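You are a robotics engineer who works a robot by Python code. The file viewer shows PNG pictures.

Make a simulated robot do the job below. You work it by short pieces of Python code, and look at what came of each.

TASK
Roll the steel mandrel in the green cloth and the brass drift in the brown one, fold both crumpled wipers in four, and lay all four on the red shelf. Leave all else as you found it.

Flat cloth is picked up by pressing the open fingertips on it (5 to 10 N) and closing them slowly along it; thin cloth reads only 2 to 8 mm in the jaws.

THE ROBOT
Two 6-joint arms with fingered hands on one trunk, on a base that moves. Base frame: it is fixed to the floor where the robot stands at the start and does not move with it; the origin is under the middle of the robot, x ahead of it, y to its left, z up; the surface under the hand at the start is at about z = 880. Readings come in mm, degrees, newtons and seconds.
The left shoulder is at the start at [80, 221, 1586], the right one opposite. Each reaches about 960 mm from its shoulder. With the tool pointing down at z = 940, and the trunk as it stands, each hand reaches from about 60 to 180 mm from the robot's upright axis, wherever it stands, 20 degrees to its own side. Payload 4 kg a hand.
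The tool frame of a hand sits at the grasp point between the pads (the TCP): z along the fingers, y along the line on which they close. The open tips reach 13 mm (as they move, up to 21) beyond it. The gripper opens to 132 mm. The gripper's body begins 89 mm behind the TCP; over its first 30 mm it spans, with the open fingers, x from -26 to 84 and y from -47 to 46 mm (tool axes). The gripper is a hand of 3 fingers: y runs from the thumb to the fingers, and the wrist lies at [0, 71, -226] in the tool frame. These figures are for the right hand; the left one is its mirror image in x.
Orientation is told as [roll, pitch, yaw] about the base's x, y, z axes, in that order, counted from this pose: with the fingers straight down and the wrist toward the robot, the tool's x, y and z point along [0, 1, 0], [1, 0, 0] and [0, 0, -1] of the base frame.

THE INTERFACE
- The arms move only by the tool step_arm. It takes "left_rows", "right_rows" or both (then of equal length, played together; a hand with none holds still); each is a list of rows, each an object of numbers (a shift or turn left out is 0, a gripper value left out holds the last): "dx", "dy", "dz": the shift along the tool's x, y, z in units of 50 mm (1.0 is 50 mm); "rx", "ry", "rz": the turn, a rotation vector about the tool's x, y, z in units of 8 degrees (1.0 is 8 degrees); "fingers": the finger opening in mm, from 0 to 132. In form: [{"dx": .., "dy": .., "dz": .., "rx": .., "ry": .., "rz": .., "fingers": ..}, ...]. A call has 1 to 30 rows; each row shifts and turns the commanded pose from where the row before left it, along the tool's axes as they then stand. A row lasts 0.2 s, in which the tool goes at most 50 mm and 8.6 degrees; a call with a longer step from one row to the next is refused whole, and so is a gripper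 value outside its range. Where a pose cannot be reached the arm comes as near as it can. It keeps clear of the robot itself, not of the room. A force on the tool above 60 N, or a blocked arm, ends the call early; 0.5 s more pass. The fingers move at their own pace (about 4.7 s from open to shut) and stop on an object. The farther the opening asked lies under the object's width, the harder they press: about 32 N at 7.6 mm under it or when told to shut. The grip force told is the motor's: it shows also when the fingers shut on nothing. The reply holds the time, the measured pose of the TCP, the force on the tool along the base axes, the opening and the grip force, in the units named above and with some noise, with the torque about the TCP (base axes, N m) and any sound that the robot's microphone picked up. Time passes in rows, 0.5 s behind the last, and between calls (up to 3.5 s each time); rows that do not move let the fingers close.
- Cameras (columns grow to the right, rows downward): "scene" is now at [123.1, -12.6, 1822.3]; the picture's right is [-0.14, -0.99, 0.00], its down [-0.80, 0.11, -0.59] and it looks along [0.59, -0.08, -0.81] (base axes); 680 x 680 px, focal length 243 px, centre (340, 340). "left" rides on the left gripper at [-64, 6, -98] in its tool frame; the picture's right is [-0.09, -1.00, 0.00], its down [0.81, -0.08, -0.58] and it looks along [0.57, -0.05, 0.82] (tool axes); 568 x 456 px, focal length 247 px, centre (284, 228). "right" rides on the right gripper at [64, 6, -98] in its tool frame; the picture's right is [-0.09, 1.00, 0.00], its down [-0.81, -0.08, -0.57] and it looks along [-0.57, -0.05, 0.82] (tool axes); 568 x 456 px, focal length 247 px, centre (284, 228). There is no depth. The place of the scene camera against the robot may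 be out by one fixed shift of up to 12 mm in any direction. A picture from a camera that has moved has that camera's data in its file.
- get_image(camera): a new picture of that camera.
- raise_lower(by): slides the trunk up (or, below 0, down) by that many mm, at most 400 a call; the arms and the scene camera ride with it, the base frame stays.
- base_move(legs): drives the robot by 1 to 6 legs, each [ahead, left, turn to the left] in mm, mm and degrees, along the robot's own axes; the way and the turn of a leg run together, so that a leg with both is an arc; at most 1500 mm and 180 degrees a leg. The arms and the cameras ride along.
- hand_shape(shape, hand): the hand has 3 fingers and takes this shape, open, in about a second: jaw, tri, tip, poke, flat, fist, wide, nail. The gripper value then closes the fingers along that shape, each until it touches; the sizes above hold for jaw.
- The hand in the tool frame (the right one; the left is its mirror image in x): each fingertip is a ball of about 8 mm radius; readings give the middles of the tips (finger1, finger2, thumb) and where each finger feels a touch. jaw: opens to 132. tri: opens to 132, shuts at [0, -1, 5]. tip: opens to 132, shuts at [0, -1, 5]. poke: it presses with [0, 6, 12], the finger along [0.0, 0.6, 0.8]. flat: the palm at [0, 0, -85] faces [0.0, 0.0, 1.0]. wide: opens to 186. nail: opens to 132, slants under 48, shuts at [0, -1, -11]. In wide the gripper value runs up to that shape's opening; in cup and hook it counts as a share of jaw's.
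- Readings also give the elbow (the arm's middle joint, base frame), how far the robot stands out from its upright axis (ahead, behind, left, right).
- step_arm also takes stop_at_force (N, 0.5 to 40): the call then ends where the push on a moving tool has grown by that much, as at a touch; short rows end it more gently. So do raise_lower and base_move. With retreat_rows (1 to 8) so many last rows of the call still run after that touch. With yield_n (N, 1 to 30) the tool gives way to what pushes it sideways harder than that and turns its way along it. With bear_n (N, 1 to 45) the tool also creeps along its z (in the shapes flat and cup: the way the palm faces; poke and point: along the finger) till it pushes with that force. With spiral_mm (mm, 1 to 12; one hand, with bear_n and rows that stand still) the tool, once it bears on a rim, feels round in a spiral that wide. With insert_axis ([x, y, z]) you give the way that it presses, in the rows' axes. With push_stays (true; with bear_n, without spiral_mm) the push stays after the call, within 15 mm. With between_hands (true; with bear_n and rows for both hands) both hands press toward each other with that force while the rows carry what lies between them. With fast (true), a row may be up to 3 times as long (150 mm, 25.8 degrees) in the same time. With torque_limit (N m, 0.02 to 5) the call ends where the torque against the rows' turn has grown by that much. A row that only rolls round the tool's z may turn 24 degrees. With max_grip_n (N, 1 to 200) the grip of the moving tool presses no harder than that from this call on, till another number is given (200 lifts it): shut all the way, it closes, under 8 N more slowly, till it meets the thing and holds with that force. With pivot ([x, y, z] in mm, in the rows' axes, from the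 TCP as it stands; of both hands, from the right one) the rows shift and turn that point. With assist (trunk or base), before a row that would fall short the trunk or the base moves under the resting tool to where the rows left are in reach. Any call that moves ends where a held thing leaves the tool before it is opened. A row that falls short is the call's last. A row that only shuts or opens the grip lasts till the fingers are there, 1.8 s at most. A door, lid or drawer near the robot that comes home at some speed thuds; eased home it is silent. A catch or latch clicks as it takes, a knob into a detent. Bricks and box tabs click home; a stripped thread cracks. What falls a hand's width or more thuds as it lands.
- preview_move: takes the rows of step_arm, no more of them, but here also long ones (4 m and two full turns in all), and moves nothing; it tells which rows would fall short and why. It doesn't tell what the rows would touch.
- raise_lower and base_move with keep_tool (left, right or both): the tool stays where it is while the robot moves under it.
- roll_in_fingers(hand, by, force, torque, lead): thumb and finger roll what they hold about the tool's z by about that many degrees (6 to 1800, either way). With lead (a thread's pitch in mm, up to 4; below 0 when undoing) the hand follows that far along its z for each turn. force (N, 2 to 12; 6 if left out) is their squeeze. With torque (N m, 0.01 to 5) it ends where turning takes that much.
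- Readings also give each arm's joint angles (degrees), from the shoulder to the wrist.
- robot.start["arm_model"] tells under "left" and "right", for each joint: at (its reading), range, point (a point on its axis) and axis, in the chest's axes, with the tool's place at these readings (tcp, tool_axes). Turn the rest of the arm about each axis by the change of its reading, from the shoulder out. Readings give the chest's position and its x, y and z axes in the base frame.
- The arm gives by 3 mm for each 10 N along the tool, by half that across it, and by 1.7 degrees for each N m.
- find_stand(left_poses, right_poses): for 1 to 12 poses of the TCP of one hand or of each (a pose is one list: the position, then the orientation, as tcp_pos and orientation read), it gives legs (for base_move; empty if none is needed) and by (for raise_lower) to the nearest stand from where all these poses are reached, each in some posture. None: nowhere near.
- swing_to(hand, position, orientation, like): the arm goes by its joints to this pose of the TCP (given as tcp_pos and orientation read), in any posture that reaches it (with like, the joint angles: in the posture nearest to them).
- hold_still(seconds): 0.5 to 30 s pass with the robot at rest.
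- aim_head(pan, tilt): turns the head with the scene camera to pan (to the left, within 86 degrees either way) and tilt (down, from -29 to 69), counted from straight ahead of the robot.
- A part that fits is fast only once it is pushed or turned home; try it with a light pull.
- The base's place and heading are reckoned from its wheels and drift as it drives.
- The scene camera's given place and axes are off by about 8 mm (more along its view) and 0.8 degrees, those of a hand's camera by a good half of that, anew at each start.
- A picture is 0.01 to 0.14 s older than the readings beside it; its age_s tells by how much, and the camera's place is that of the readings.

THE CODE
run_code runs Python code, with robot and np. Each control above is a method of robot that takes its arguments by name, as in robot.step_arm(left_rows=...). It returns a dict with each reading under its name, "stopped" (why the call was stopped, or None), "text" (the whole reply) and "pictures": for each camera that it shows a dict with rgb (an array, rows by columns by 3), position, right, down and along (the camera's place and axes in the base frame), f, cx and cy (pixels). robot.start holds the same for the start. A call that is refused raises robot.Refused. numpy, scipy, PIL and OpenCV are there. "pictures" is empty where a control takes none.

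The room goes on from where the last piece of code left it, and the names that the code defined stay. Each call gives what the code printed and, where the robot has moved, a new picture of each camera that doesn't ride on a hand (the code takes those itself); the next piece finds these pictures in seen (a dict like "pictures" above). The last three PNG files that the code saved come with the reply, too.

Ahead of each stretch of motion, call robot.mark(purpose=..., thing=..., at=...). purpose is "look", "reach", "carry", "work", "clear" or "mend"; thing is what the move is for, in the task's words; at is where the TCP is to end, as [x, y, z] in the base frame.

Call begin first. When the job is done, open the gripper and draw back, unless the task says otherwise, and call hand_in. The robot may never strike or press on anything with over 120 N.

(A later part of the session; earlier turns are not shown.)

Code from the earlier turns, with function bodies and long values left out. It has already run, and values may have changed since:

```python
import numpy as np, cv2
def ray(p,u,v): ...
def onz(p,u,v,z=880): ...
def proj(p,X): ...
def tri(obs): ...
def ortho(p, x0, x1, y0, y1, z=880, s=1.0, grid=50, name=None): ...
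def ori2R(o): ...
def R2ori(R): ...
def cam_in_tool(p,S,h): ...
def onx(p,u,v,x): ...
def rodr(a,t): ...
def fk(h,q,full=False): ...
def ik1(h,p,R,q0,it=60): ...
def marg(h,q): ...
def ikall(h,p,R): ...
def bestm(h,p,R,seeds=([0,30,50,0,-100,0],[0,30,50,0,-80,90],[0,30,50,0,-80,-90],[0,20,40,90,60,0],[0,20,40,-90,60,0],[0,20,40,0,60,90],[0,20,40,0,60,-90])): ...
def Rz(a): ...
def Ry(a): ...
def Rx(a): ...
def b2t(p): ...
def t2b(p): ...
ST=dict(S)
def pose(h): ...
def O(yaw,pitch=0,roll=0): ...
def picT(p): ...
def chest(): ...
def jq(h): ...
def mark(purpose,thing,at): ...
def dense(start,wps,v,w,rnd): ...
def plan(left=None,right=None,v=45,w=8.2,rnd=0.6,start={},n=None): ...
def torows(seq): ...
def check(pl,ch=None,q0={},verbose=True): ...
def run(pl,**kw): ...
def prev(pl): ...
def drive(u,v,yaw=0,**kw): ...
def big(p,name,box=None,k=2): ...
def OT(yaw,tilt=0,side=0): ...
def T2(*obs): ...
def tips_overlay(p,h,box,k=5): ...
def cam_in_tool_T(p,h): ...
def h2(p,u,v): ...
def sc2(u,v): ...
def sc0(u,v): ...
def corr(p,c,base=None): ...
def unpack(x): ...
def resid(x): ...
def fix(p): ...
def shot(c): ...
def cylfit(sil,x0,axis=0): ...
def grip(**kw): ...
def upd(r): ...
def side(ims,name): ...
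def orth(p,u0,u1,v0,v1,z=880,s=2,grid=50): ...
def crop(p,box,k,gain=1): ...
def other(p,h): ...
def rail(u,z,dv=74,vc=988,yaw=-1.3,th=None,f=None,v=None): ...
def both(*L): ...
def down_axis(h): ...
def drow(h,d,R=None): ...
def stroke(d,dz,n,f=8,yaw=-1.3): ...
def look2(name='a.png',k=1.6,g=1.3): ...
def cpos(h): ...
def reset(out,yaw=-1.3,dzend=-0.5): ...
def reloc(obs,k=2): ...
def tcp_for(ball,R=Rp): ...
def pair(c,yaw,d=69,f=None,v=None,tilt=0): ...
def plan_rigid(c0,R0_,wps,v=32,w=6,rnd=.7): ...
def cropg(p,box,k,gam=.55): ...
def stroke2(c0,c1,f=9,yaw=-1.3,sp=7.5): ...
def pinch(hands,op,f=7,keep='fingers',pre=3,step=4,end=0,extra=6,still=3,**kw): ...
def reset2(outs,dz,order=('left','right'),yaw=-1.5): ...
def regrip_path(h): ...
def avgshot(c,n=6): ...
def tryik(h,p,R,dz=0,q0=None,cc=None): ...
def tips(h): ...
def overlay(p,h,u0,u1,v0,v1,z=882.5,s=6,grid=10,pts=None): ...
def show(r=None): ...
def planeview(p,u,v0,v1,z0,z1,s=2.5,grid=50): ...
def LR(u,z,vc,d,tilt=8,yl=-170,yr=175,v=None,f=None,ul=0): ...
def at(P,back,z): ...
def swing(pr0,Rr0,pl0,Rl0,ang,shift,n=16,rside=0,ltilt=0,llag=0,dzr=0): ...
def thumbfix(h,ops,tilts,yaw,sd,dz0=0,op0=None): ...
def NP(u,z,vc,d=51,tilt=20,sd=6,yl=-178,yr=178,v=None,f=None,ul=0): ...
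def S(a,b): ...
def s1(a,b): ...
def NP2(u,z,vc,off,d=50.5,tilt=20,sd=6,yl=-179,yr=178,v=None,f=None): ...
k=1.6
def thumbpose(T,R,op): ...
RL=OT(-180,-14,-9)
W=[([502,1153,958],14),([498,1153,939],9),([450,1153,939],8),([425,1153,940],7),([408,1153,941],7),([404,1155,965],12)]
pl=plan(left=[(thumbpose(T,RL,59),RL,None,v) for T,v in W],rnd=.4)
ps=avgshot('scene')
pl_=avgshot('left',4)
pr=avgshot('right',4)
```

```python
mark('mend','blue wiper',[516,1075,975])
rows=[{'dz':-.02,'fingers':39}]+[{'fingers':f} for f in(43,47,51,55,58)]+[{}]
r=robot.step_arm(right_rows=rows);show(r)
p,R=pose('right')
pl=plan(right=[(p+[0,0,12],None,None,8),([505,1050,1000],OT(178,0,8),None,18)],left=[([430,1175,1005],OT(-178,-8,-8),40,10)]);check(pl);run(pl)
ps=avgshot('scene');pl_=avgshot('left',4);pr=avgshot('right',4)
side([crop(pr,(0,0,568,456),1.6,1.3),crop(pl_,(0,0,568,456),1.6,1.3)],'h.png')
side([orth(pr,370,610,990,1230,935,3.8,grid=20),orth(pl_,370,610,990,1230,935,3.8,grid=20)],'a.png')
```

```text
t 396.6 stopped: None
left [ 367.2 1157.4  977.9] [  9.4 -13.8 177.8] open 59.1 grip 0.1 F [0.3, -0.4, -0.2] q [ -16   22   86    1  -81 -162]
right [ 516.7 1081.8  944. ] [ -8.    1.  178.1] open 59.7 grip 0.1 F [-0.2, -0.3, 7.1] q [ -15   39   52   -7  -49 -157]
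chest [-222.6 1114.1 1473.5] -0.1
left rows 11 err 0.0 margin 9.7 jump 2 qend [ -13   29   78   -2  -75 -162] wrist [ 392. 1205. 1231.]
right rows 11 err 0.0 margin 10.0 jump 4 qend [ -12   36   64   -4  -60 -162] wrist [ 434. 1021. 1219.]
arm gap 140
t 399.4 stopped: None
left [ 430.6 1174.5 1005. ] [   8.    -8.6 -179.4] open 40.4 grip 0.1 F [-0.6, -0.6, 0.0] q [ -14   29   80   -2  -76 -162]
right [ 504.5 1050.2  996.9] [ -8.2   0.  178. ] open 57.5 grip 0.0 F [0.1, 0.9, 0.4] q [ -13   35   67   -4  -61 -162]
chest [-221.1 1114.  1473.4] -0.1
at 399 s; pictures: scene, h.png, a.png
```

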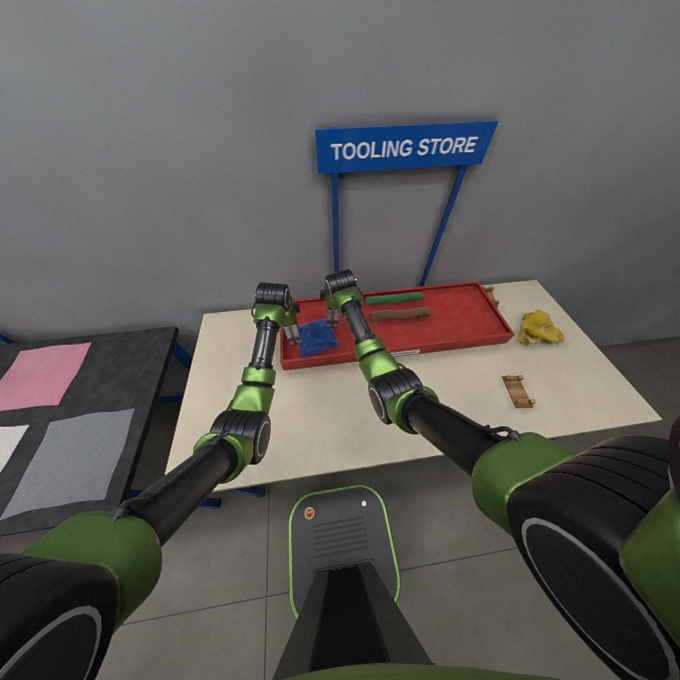

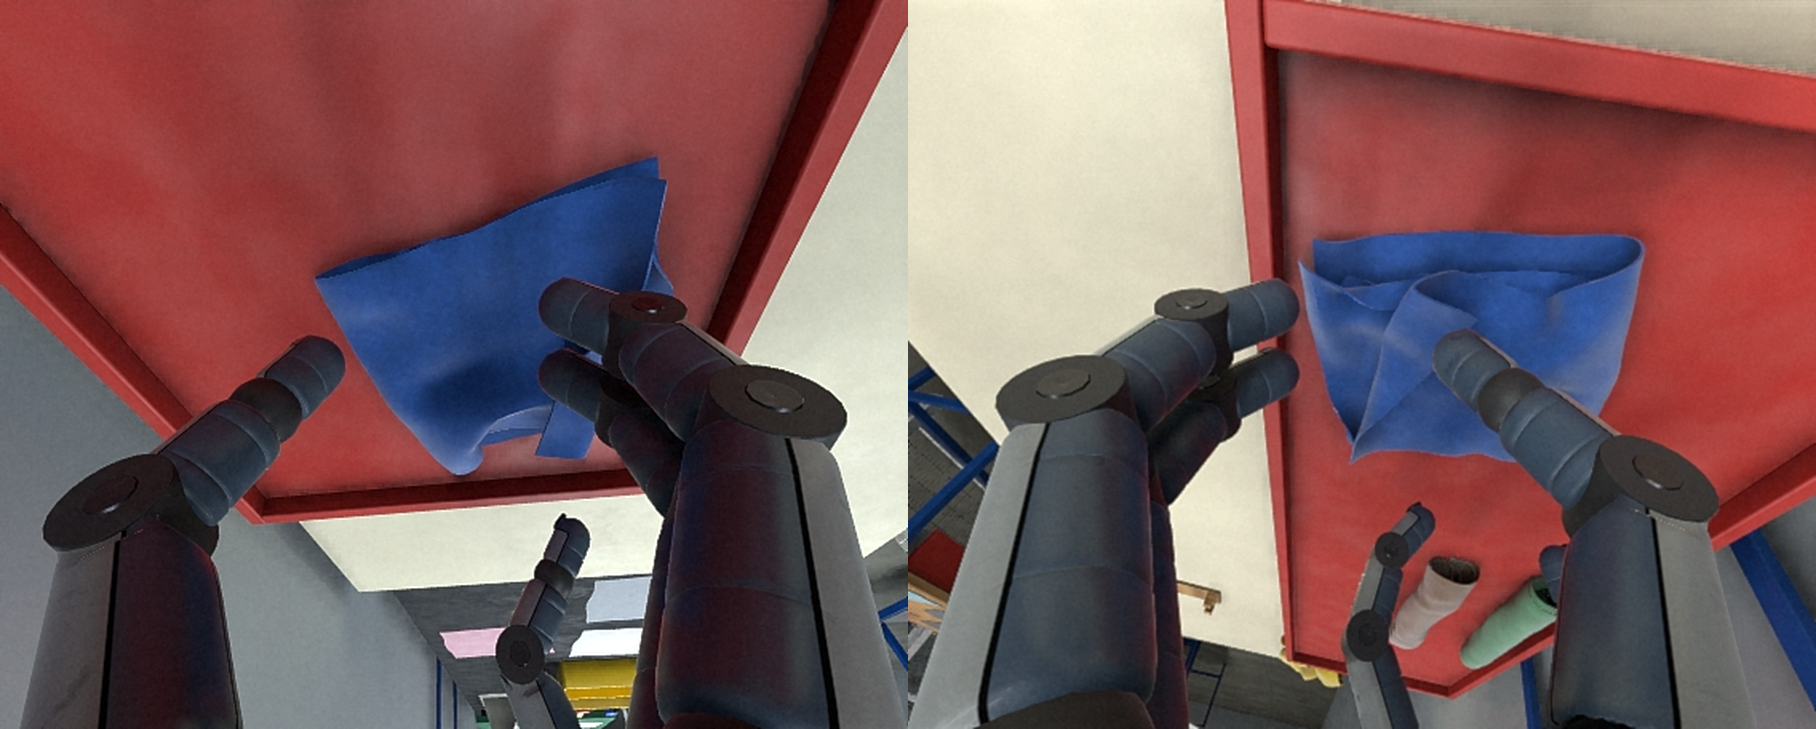

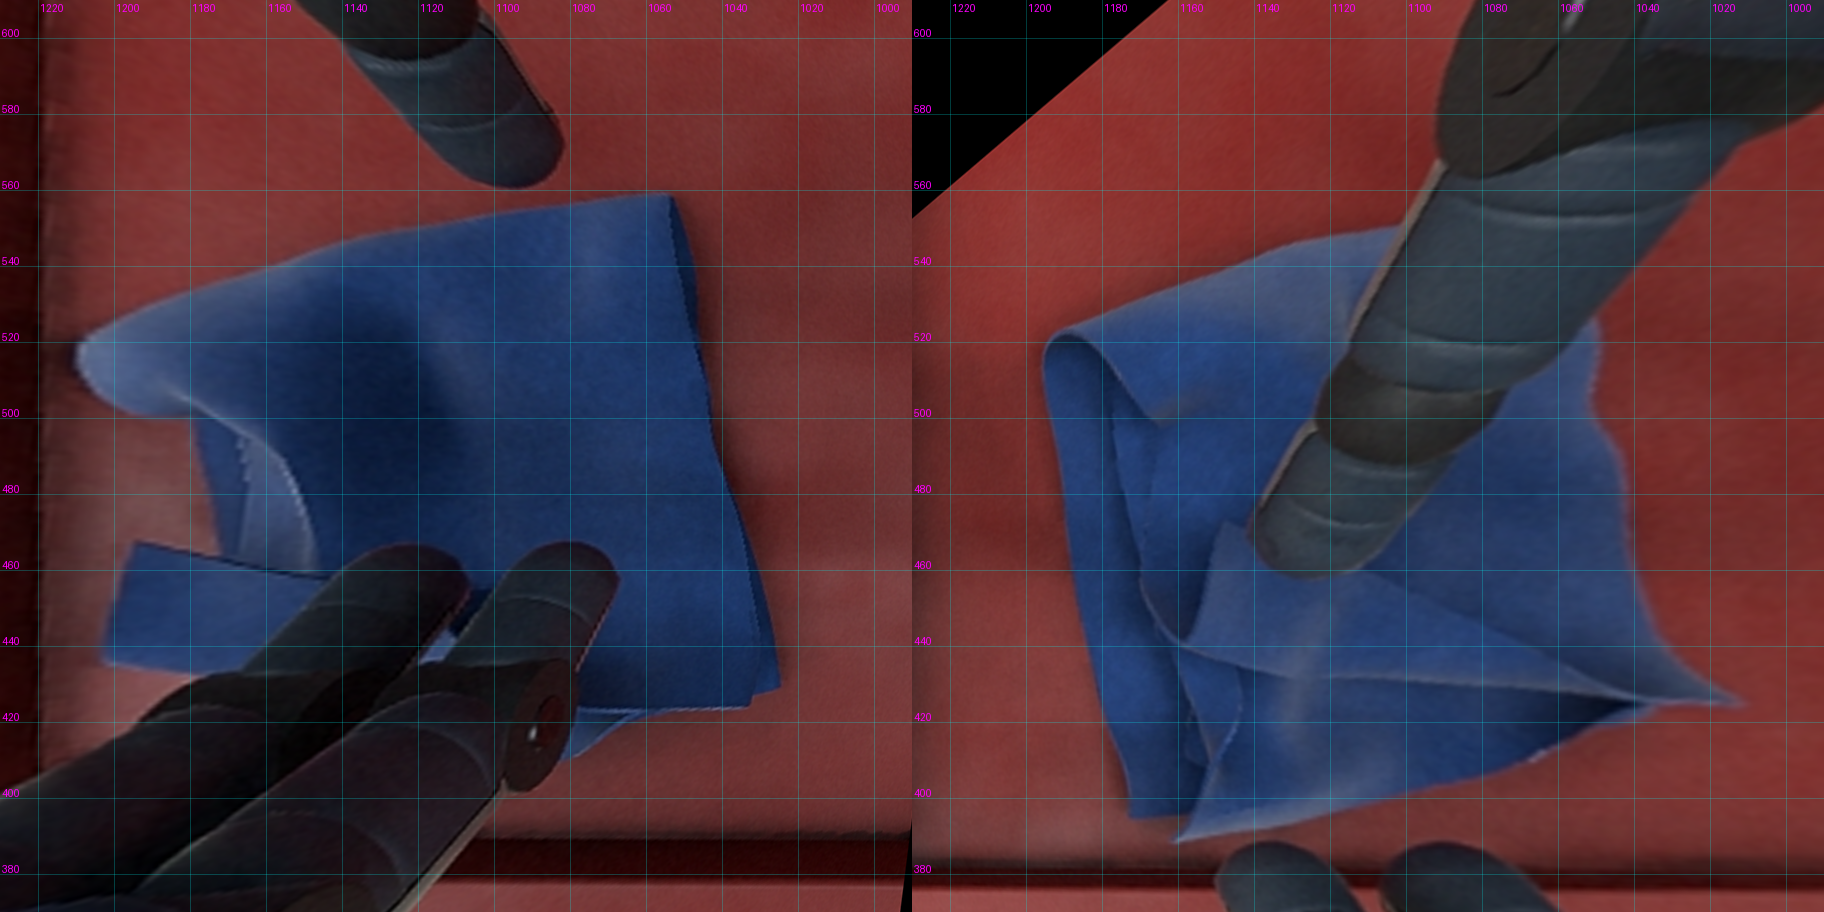

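```python
k=1.6
print('tip',tri([(pr,536/k,455/k),(pl_,571/k,320/k)]))
print('fold',tri([(pr,585/k,458/k),(pl_,506/k,288/k)]))
print('K',tri([(pr,667/k,180/k),(pl_,443/k,464/k)]))
print('loop',tri([(pr,460/k,474/k),(pl_,730/k,255/k)]))
print('lowNL',onz(pl_,405/k,239/k,928),'inner',onz(pl_,390/k,260/k,940),'lowNR',onz(pr,657/k,157/k,928))
side([crop(pr,(255,200,395,310),6.5,1.6),crop(pl_,(235,130,475,300),4.2,1.6)],'b.png')
```

```text
tip (array([ 469.5, 1161.6,  955.7]), [array([ 2. , -0.6]), array([2.9, 0.2])])
fold (array([ 441.9, 1170.5,  954.9]), [array([ 2.5, -0.3]), array([ 3.5, -0.2])])
K (array([ 427.2, 1028.6,  944.9]), [array([ 3.9, -0.7]), array([ 1.7, -0.4])])
loop (array([ 515.8, 1193.1,  944.3]), [array([-0.1,  0.1]), array([-0.2, -0. ])])
lowNL [ 392.7 1169.4  928. ] inner [ 389.2 1164.6  940. ] lowNR [ 426.2 1026.9  928. ]
at 399 s; pictures: b.png
```

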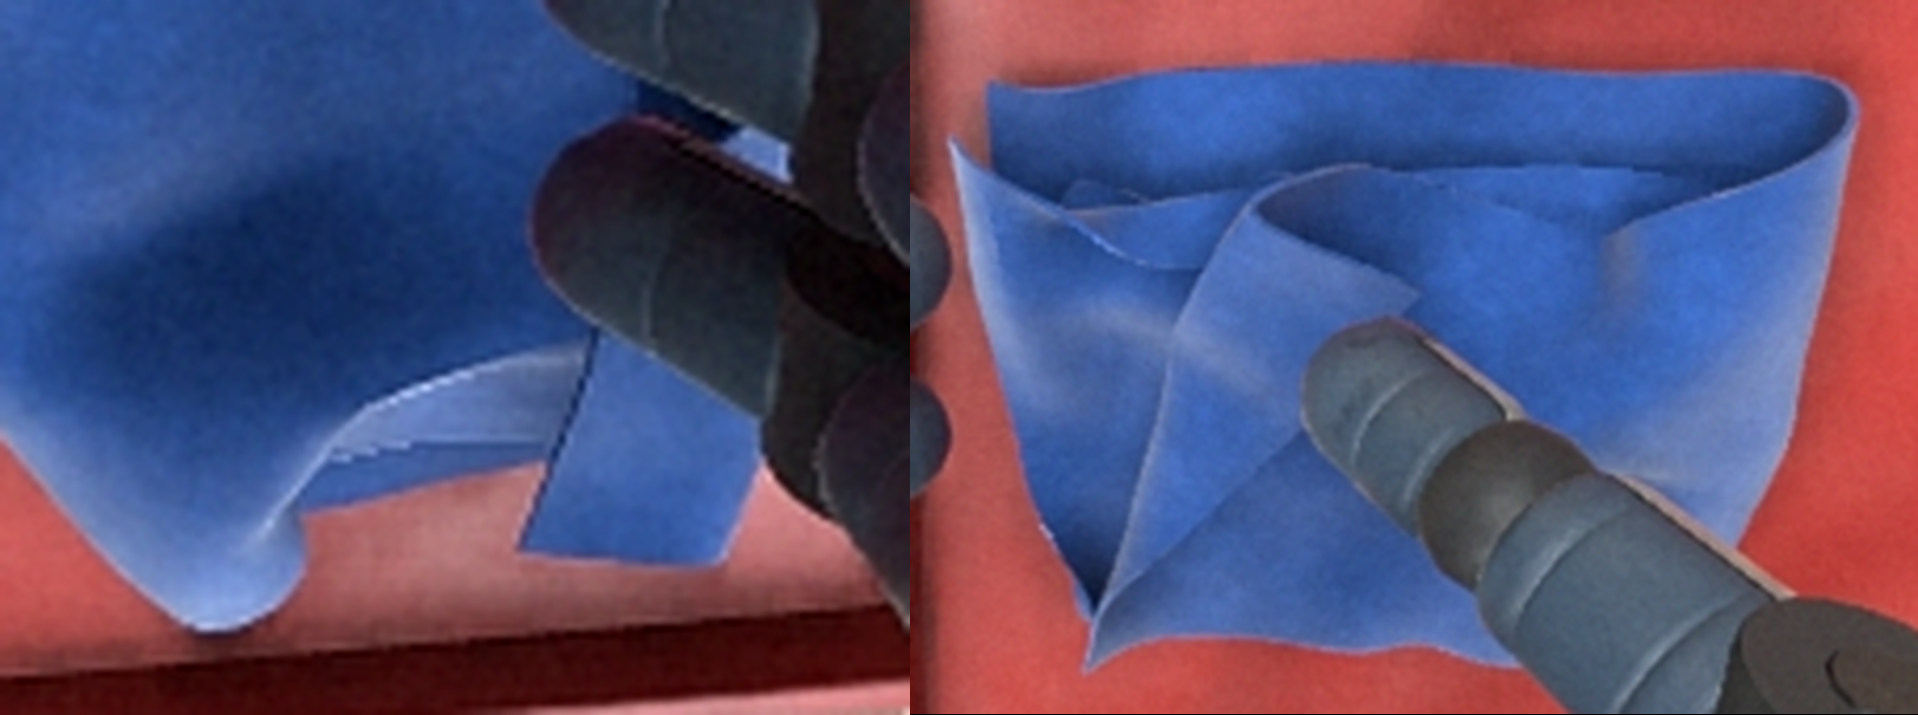

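```python
RL=OT(-177,-8,-6)
W=[([492,1150,968],14),([487,1149,947.5],8),([458,1150,947.5],7)]
pl=plan(left=[(thumbpose(T,RL,60),RL,60,v) for T,v in W],rnd=.4)
check(dict(pl,right=[(pose('right')[0],pose('right')[1],None)]*len(pl['left'])))
mark('mend','blue wiper',pl['left'][-1][0])
run(pl)
pl_=avgshot('left',3);pr=avgshot('right',3)
side([crop(pr,(230,170,430,330),4.5,1.6),crop(pl_,(230,120,480,300),4,1.6)],'b.png');print(np.round(tips('left'),1))
```

```text
left rows 13 err 0.0 margin 9.4 jump 4 qend [ -17   28   72   -6  -69 -157] wrist [ 382. 1170. 1184.]
right rows 13 err 0.0 margin 10.1 jump 3 qend [ -12   36   64   -4  -60 -162] wrist [ 433. 1021. 1215.]
arm gap 135
t 402.3 stopped: None
left [ 421.4 1149.2  956.7] [   5.7   -8.  -177.8] open 60.1 grip 0.0 F [1.1, -1.2, 0.2] q [ -17   27   74   -6  -70 -158]
right [ 504.7 1050.3  996.9] [ -8.2   0.  178. ] open 57.5 grip 0.0 F [0.0, 0.5, 0.2] q [ -13   35   67   -4  -61 -162]
chest [-221.2 1113.9 1473.4] -0.1
[[ 382.4 1159.1  956. ]
 [ 383.6 1134.9  958.5]
 [ 459.4 1150.5  947.3]]
at 402 s; pictures: scene, b.png
```

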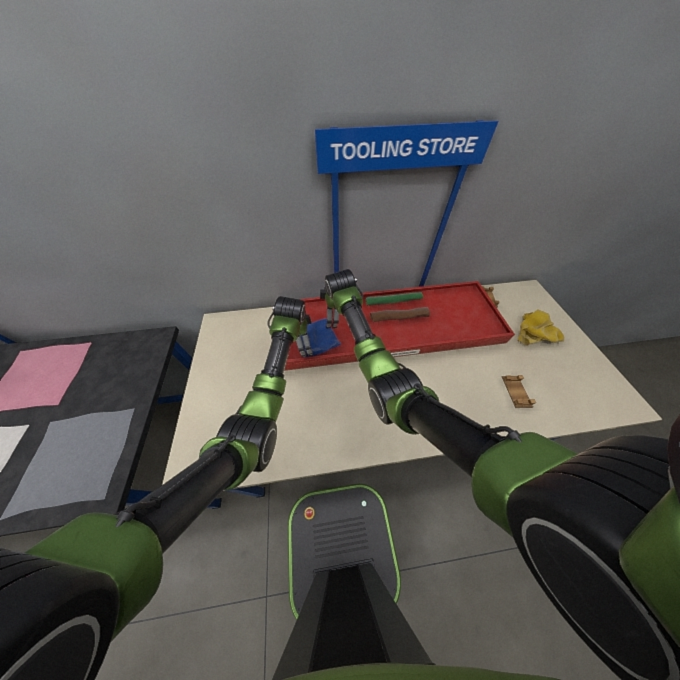

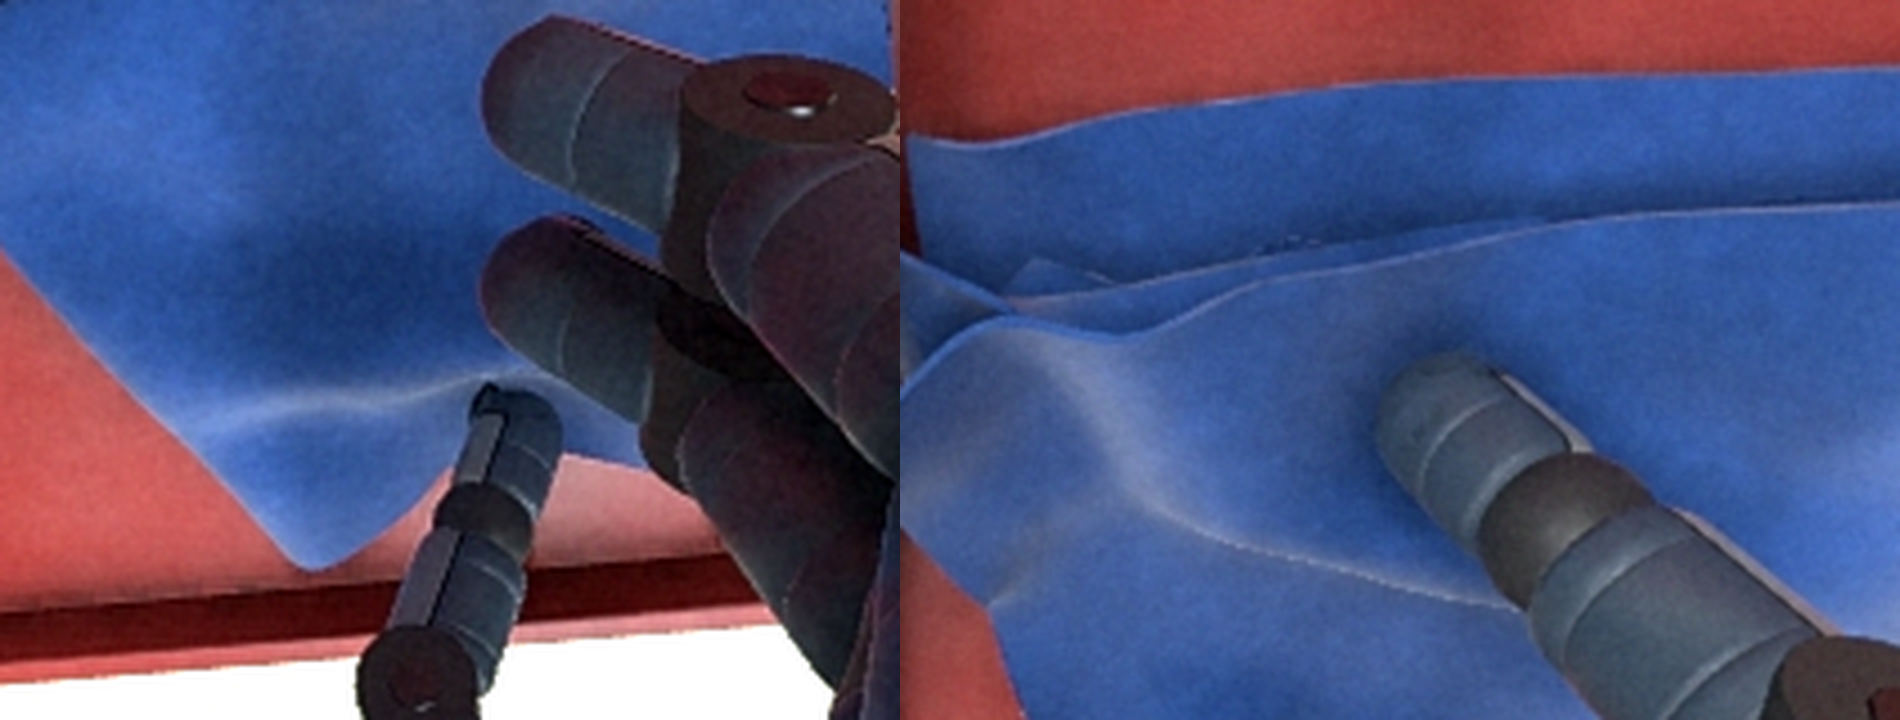

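```python
ps=avgshot('scene')
side([crop(pr,(0,0,568,456),1.6,1.3),crop(pl_,(0,0,568,456),1.6,1.3)],'h.png')
side([orth(pr,360,600,990,1230,935,3.8,grid=20),orth(pl_,360,600,990,1230,935,3.8,grid=20)],'a.png')
```

```text
at 402 s; pictures: h.png, a.png
```

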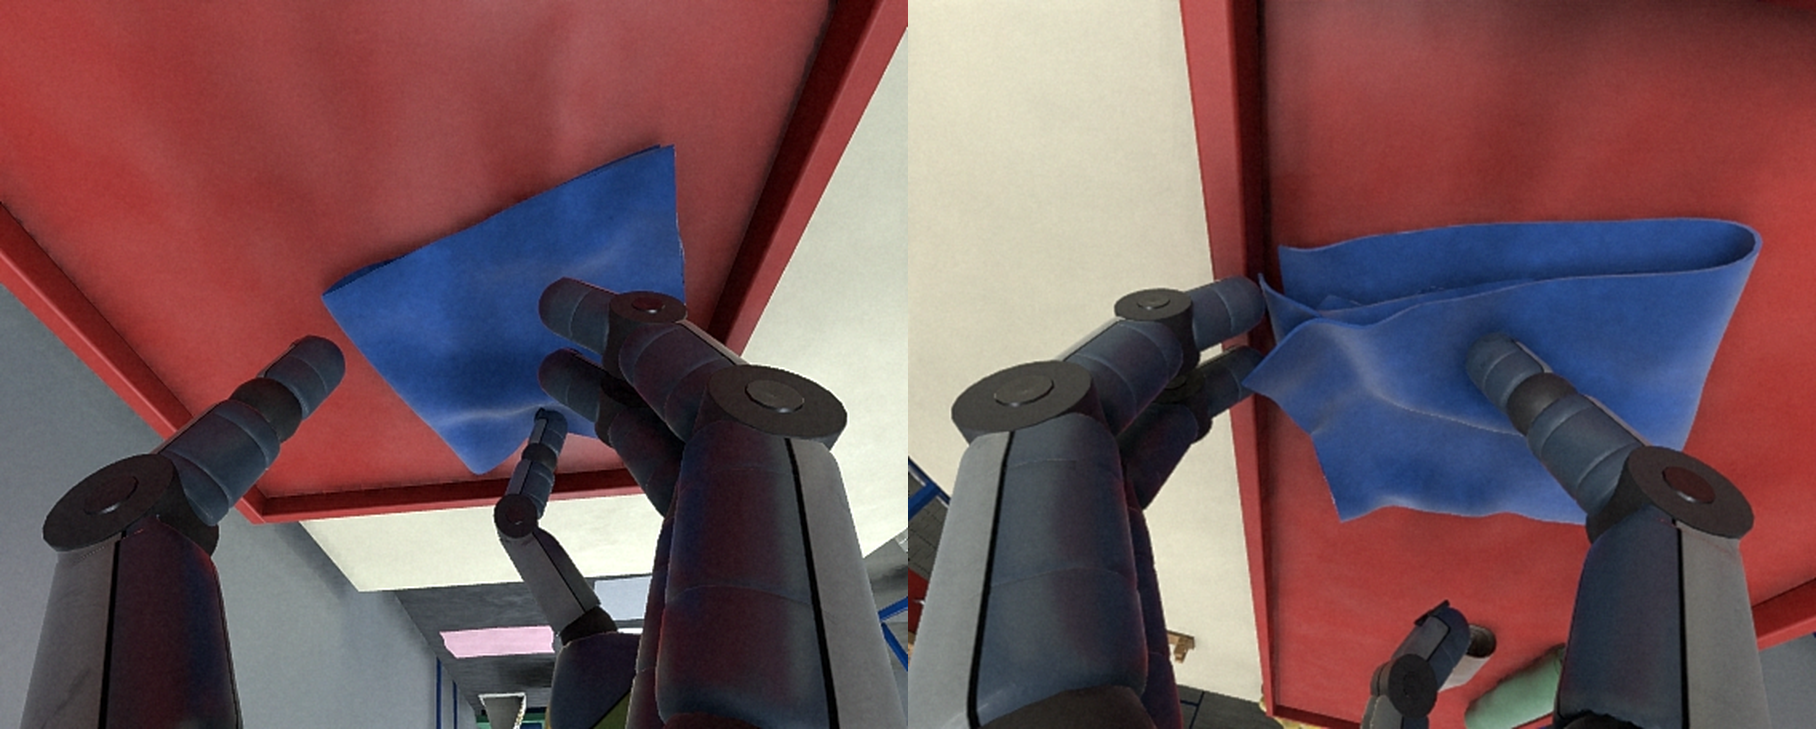

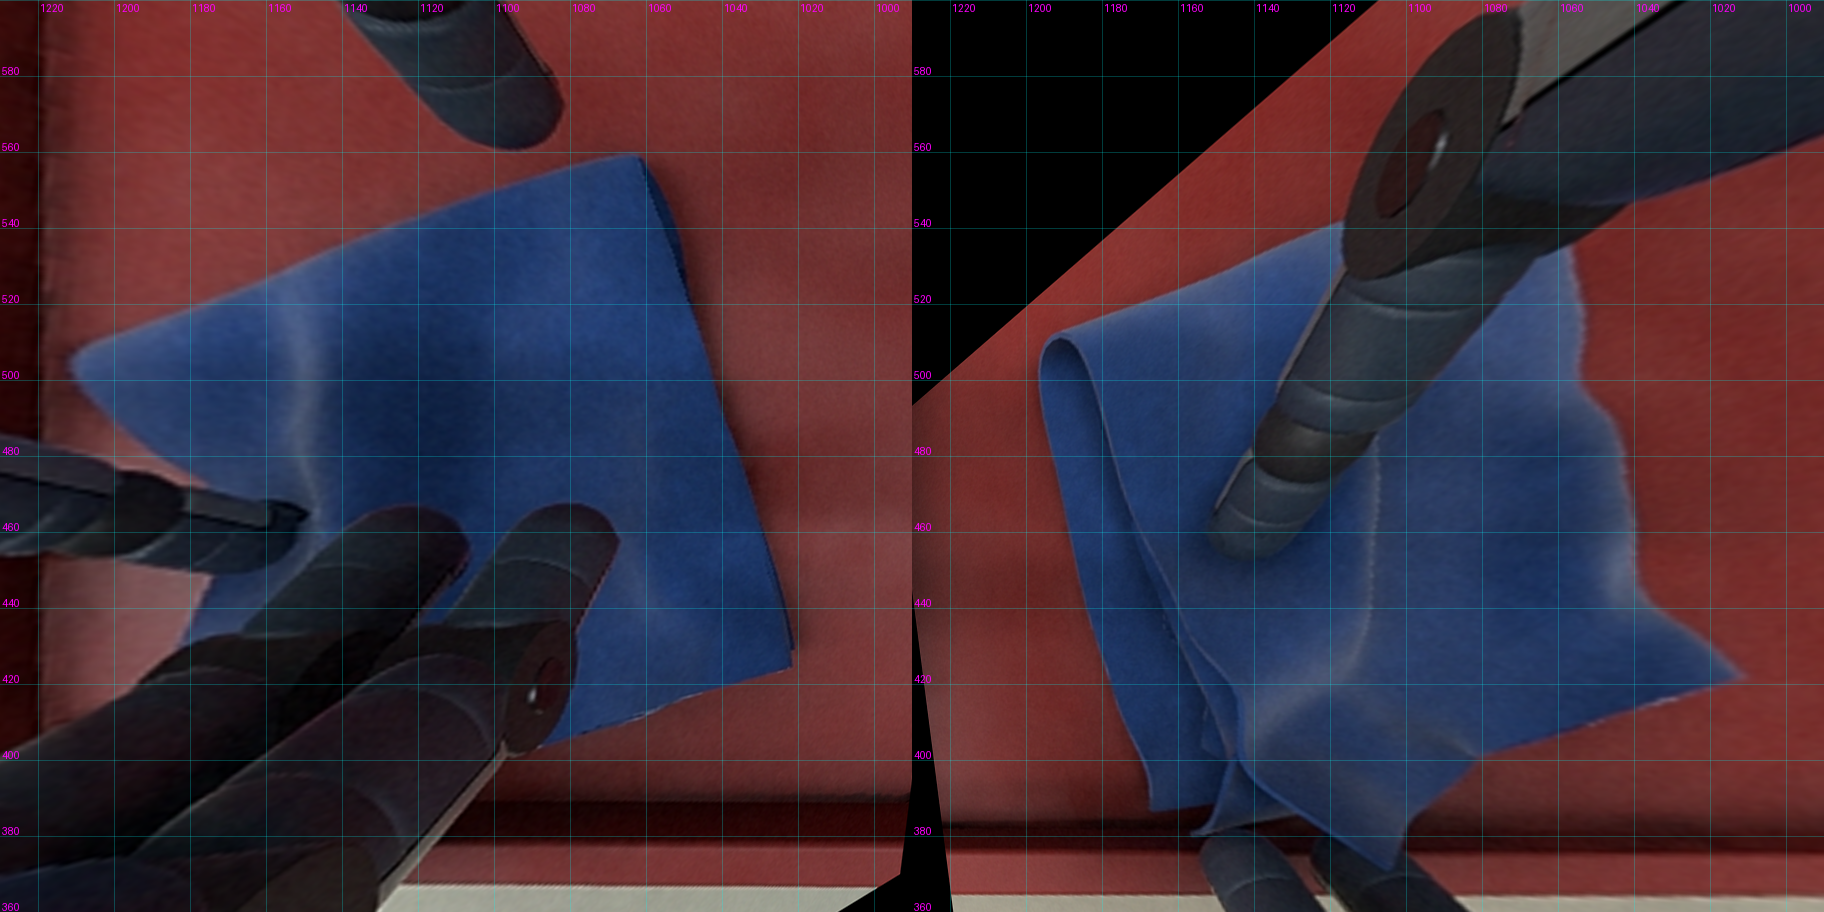

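```python
mark('clear','blue wiper',[420,1190,1010])
p,R=pose('left')
pl=plan(left=[(p+[0,0,22],None,None,12),([440,1195,1010],OT(-177,0,-4),None,16)],right=[([470,1020,1010],OT(178,0,4),None,10)]);check(pl);run(pl)
pl_=avgshot('left',4);pr=avgshot('right',4)
side([crop(pr,(0,0,568,456),1.6,1.3),crop(pl_,(0,0,568,456),1.6,1.3)],'h.png')
side([orth(pr,360,600,990,1230,935,3.8,grid=20),orth(pl_,360,600,990,1230,935,3.8,grid=20)],'a.png')
```

```text
left rows 9 err 0.0 margin 10.4 jump 2 qend [ -14   26   84   -8  -70 -162] wrist [ 370. 1207. 1230.]
right rows 9 err 0.0 margin 7.6 jump 3 qend [ -12   30   77   -6  -67 -164] wrist [ 399. 1007. 1230.]
arm gap 149
t 404.5 stopped: None
left [ 440.4 1194.5 1010.4] [   4.    -0.1 -176.6] open 60.1 grip 0.0 F [-0.2, -0.4, 0.6] q [ -14   25   86   -9  -72 -161]
right [ 470.2 1020.3 1010.1] [ -3.7  -0.4 178. ] open 57.5 grip 0.0 F [0.1, -0.1, 0.1] q [ -12   30   79   -7  -69 -164]
chest [-221.2 1114.  1473.4] -0.1
at 404 s; pictures: scene, h.png, a.png
```

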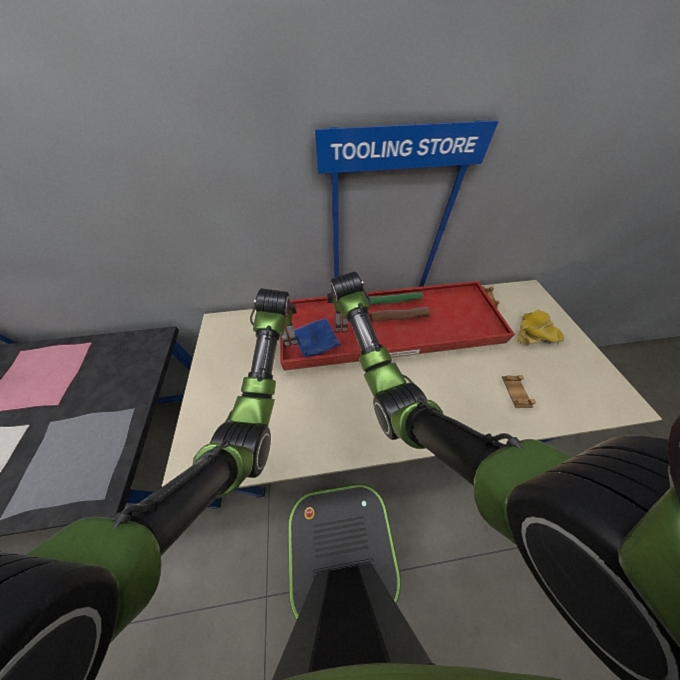

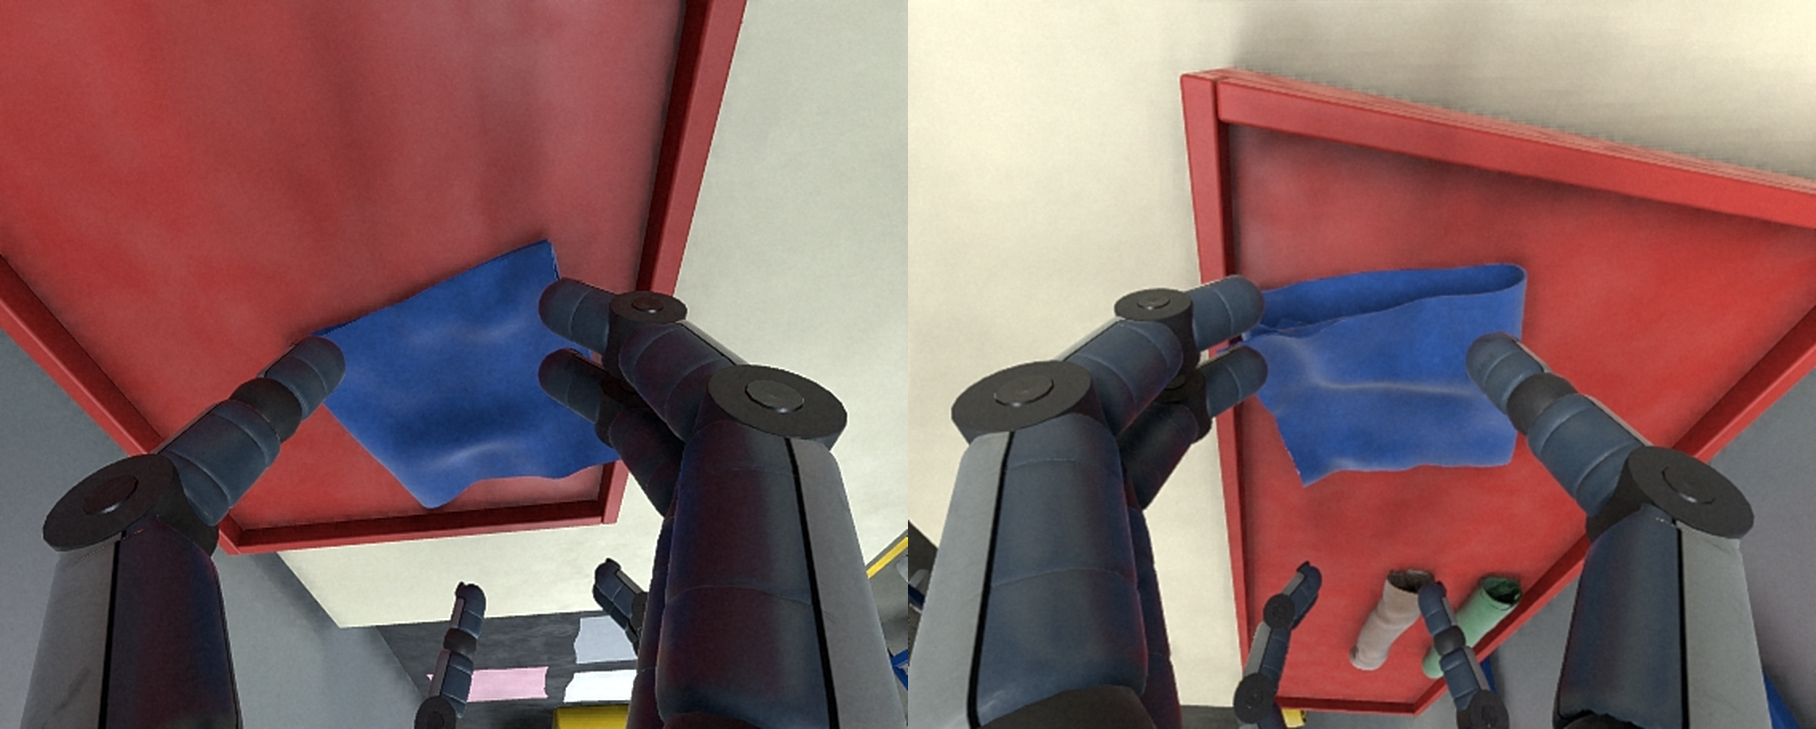

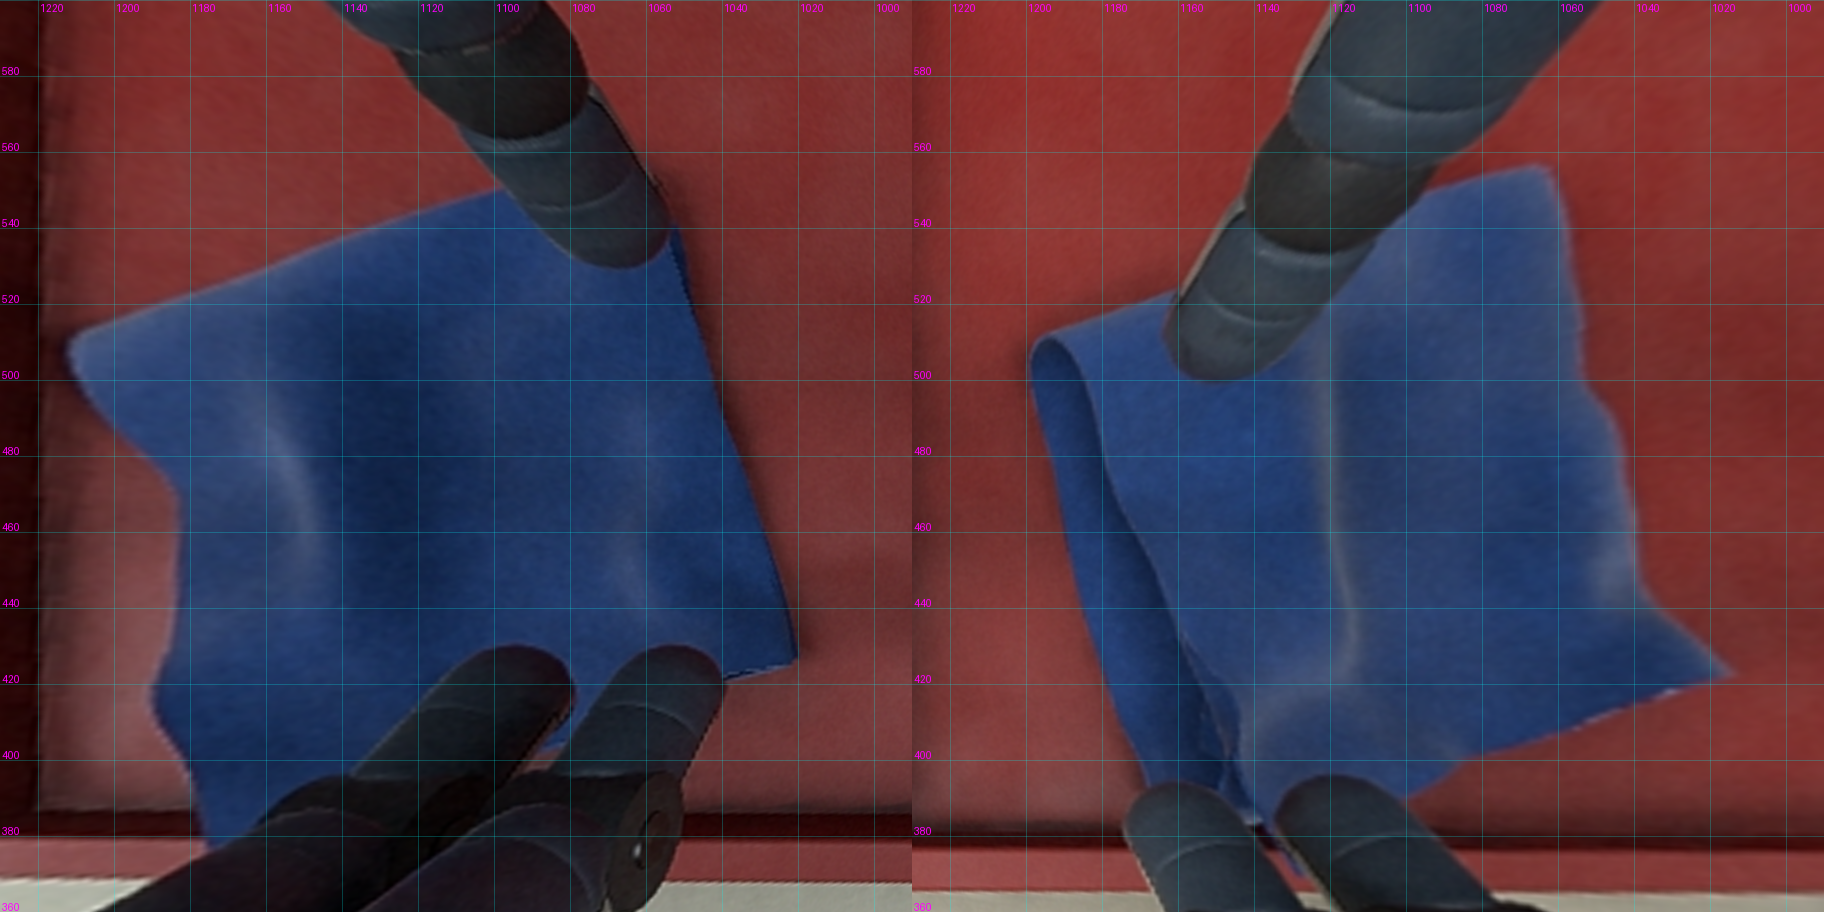

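```python
RL=OT(-165,0,0)
pl=plan(left=[([447,1140,975],RL,50,16),([447,1138,950],RL,50,9)],right=[([450,985,1030],OT(176,0,2),None,8)]);check(pl)
mark('work','blue wiper',[480,1128,944])
run(pl)
p,R=pose('left')
seq=[(p,R,None)]*6+[(p+np.array([36,-12,0])*s,Rz(-15*s)@R,None) for s in np.linspace(0,1,7)[1:]]+[(p+[36,-12,0],Rz(-15)@R,None)]*4
run({'left':seq},bear_n=6)
p,R=pose('left')
mark('clear','blue wiper',[400,1170,1050])
pl=plan(left=[(p+[0,0,25],None,None,12),([430,1175,1040],OT(-177,0,-2),None,24)]);check(pl);run(pl)
pl_=avgshot('left',4);pr=avgshot('right',4)
side([crop(pr,(0,0,568,456),1.6,1.3),crop(pl_,(0,0,568,456),1.6,1.3)],'h.png')
side([orth(pr,370,610,990,1230,935,3.8,grid=20),orth(pl_,370,610,990,1230,935,3.8,grid=20)],'a.png')
```

```text
left rows 10 err 0.0 margin 10.9 jump 5 qend [ -22   31   66  -25  -65 -138] wrist [ 379. 1120. 1171.]
right rows 10 err 0.0 margin 6.0 jump 2 qend [ -10   27   85   -7  -73 -166] wrist [ 379.  982. 1251.]
arm gap 137
t 406.8 stopped: None
left [ 446.1 1137.8  949.4] [  -0.4   -0.1 -165.5] open 50.8 grip 0.0 F [0.0, -0.9, 1.4] q [ -22   30   68  -25  -66 -140]
right [ 449.4  984.6 1029.6] [ -2.2   0.  176. ] open 57.5 grip 0.0 F [0.7, 0.1, -0.3] q [ -10   26   88   -7  -74 -166]
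chest [-221.5 1113.4 1473.4] -0.1
t 409.9 stopped: None
left [ 482.2 1126.   943.1] [ -0.4  -0.1 179.9] open 50.3 grip 0.1 F [-1.3, -0.3, 6.1] q [ -21   36   57  -16  -56 -155]
right [ 449.   984.7 1029.9] [ -2.2   0.  176. ] open 57.5 grip 0.1 F [0.5, 0.1, -0.5] q [ -10   26   87   -7  -74 -166]
chest [-222.5 1113.6 1473.5] -0.1
left rows 10 err 0.0 margin 11.7 jump 7 qend [ -17   27   87  -12  -76 -160] wrist [ 360. 1179. 1261.]
t 412.2 stopped: None
left [ 429.9 1174.9 1037. ] [   2.     0.1 -177.2] open 50.6 grip 0.0 F [0.8, -0.6, -0.3] q [ -17   26   89  -12  -76 -160]
right [ 449.5  984.8 1029.7] [ -2.2   0.  176. ] open 57.5 grip 0.1 F [0.5, 0.4, -0.3] q [ -10   26   87   -7  -74 -166]
chest [-221.6 1113.7 1473.4] -0.1
at 412 s; pictures: scene, h.png, a.png
```

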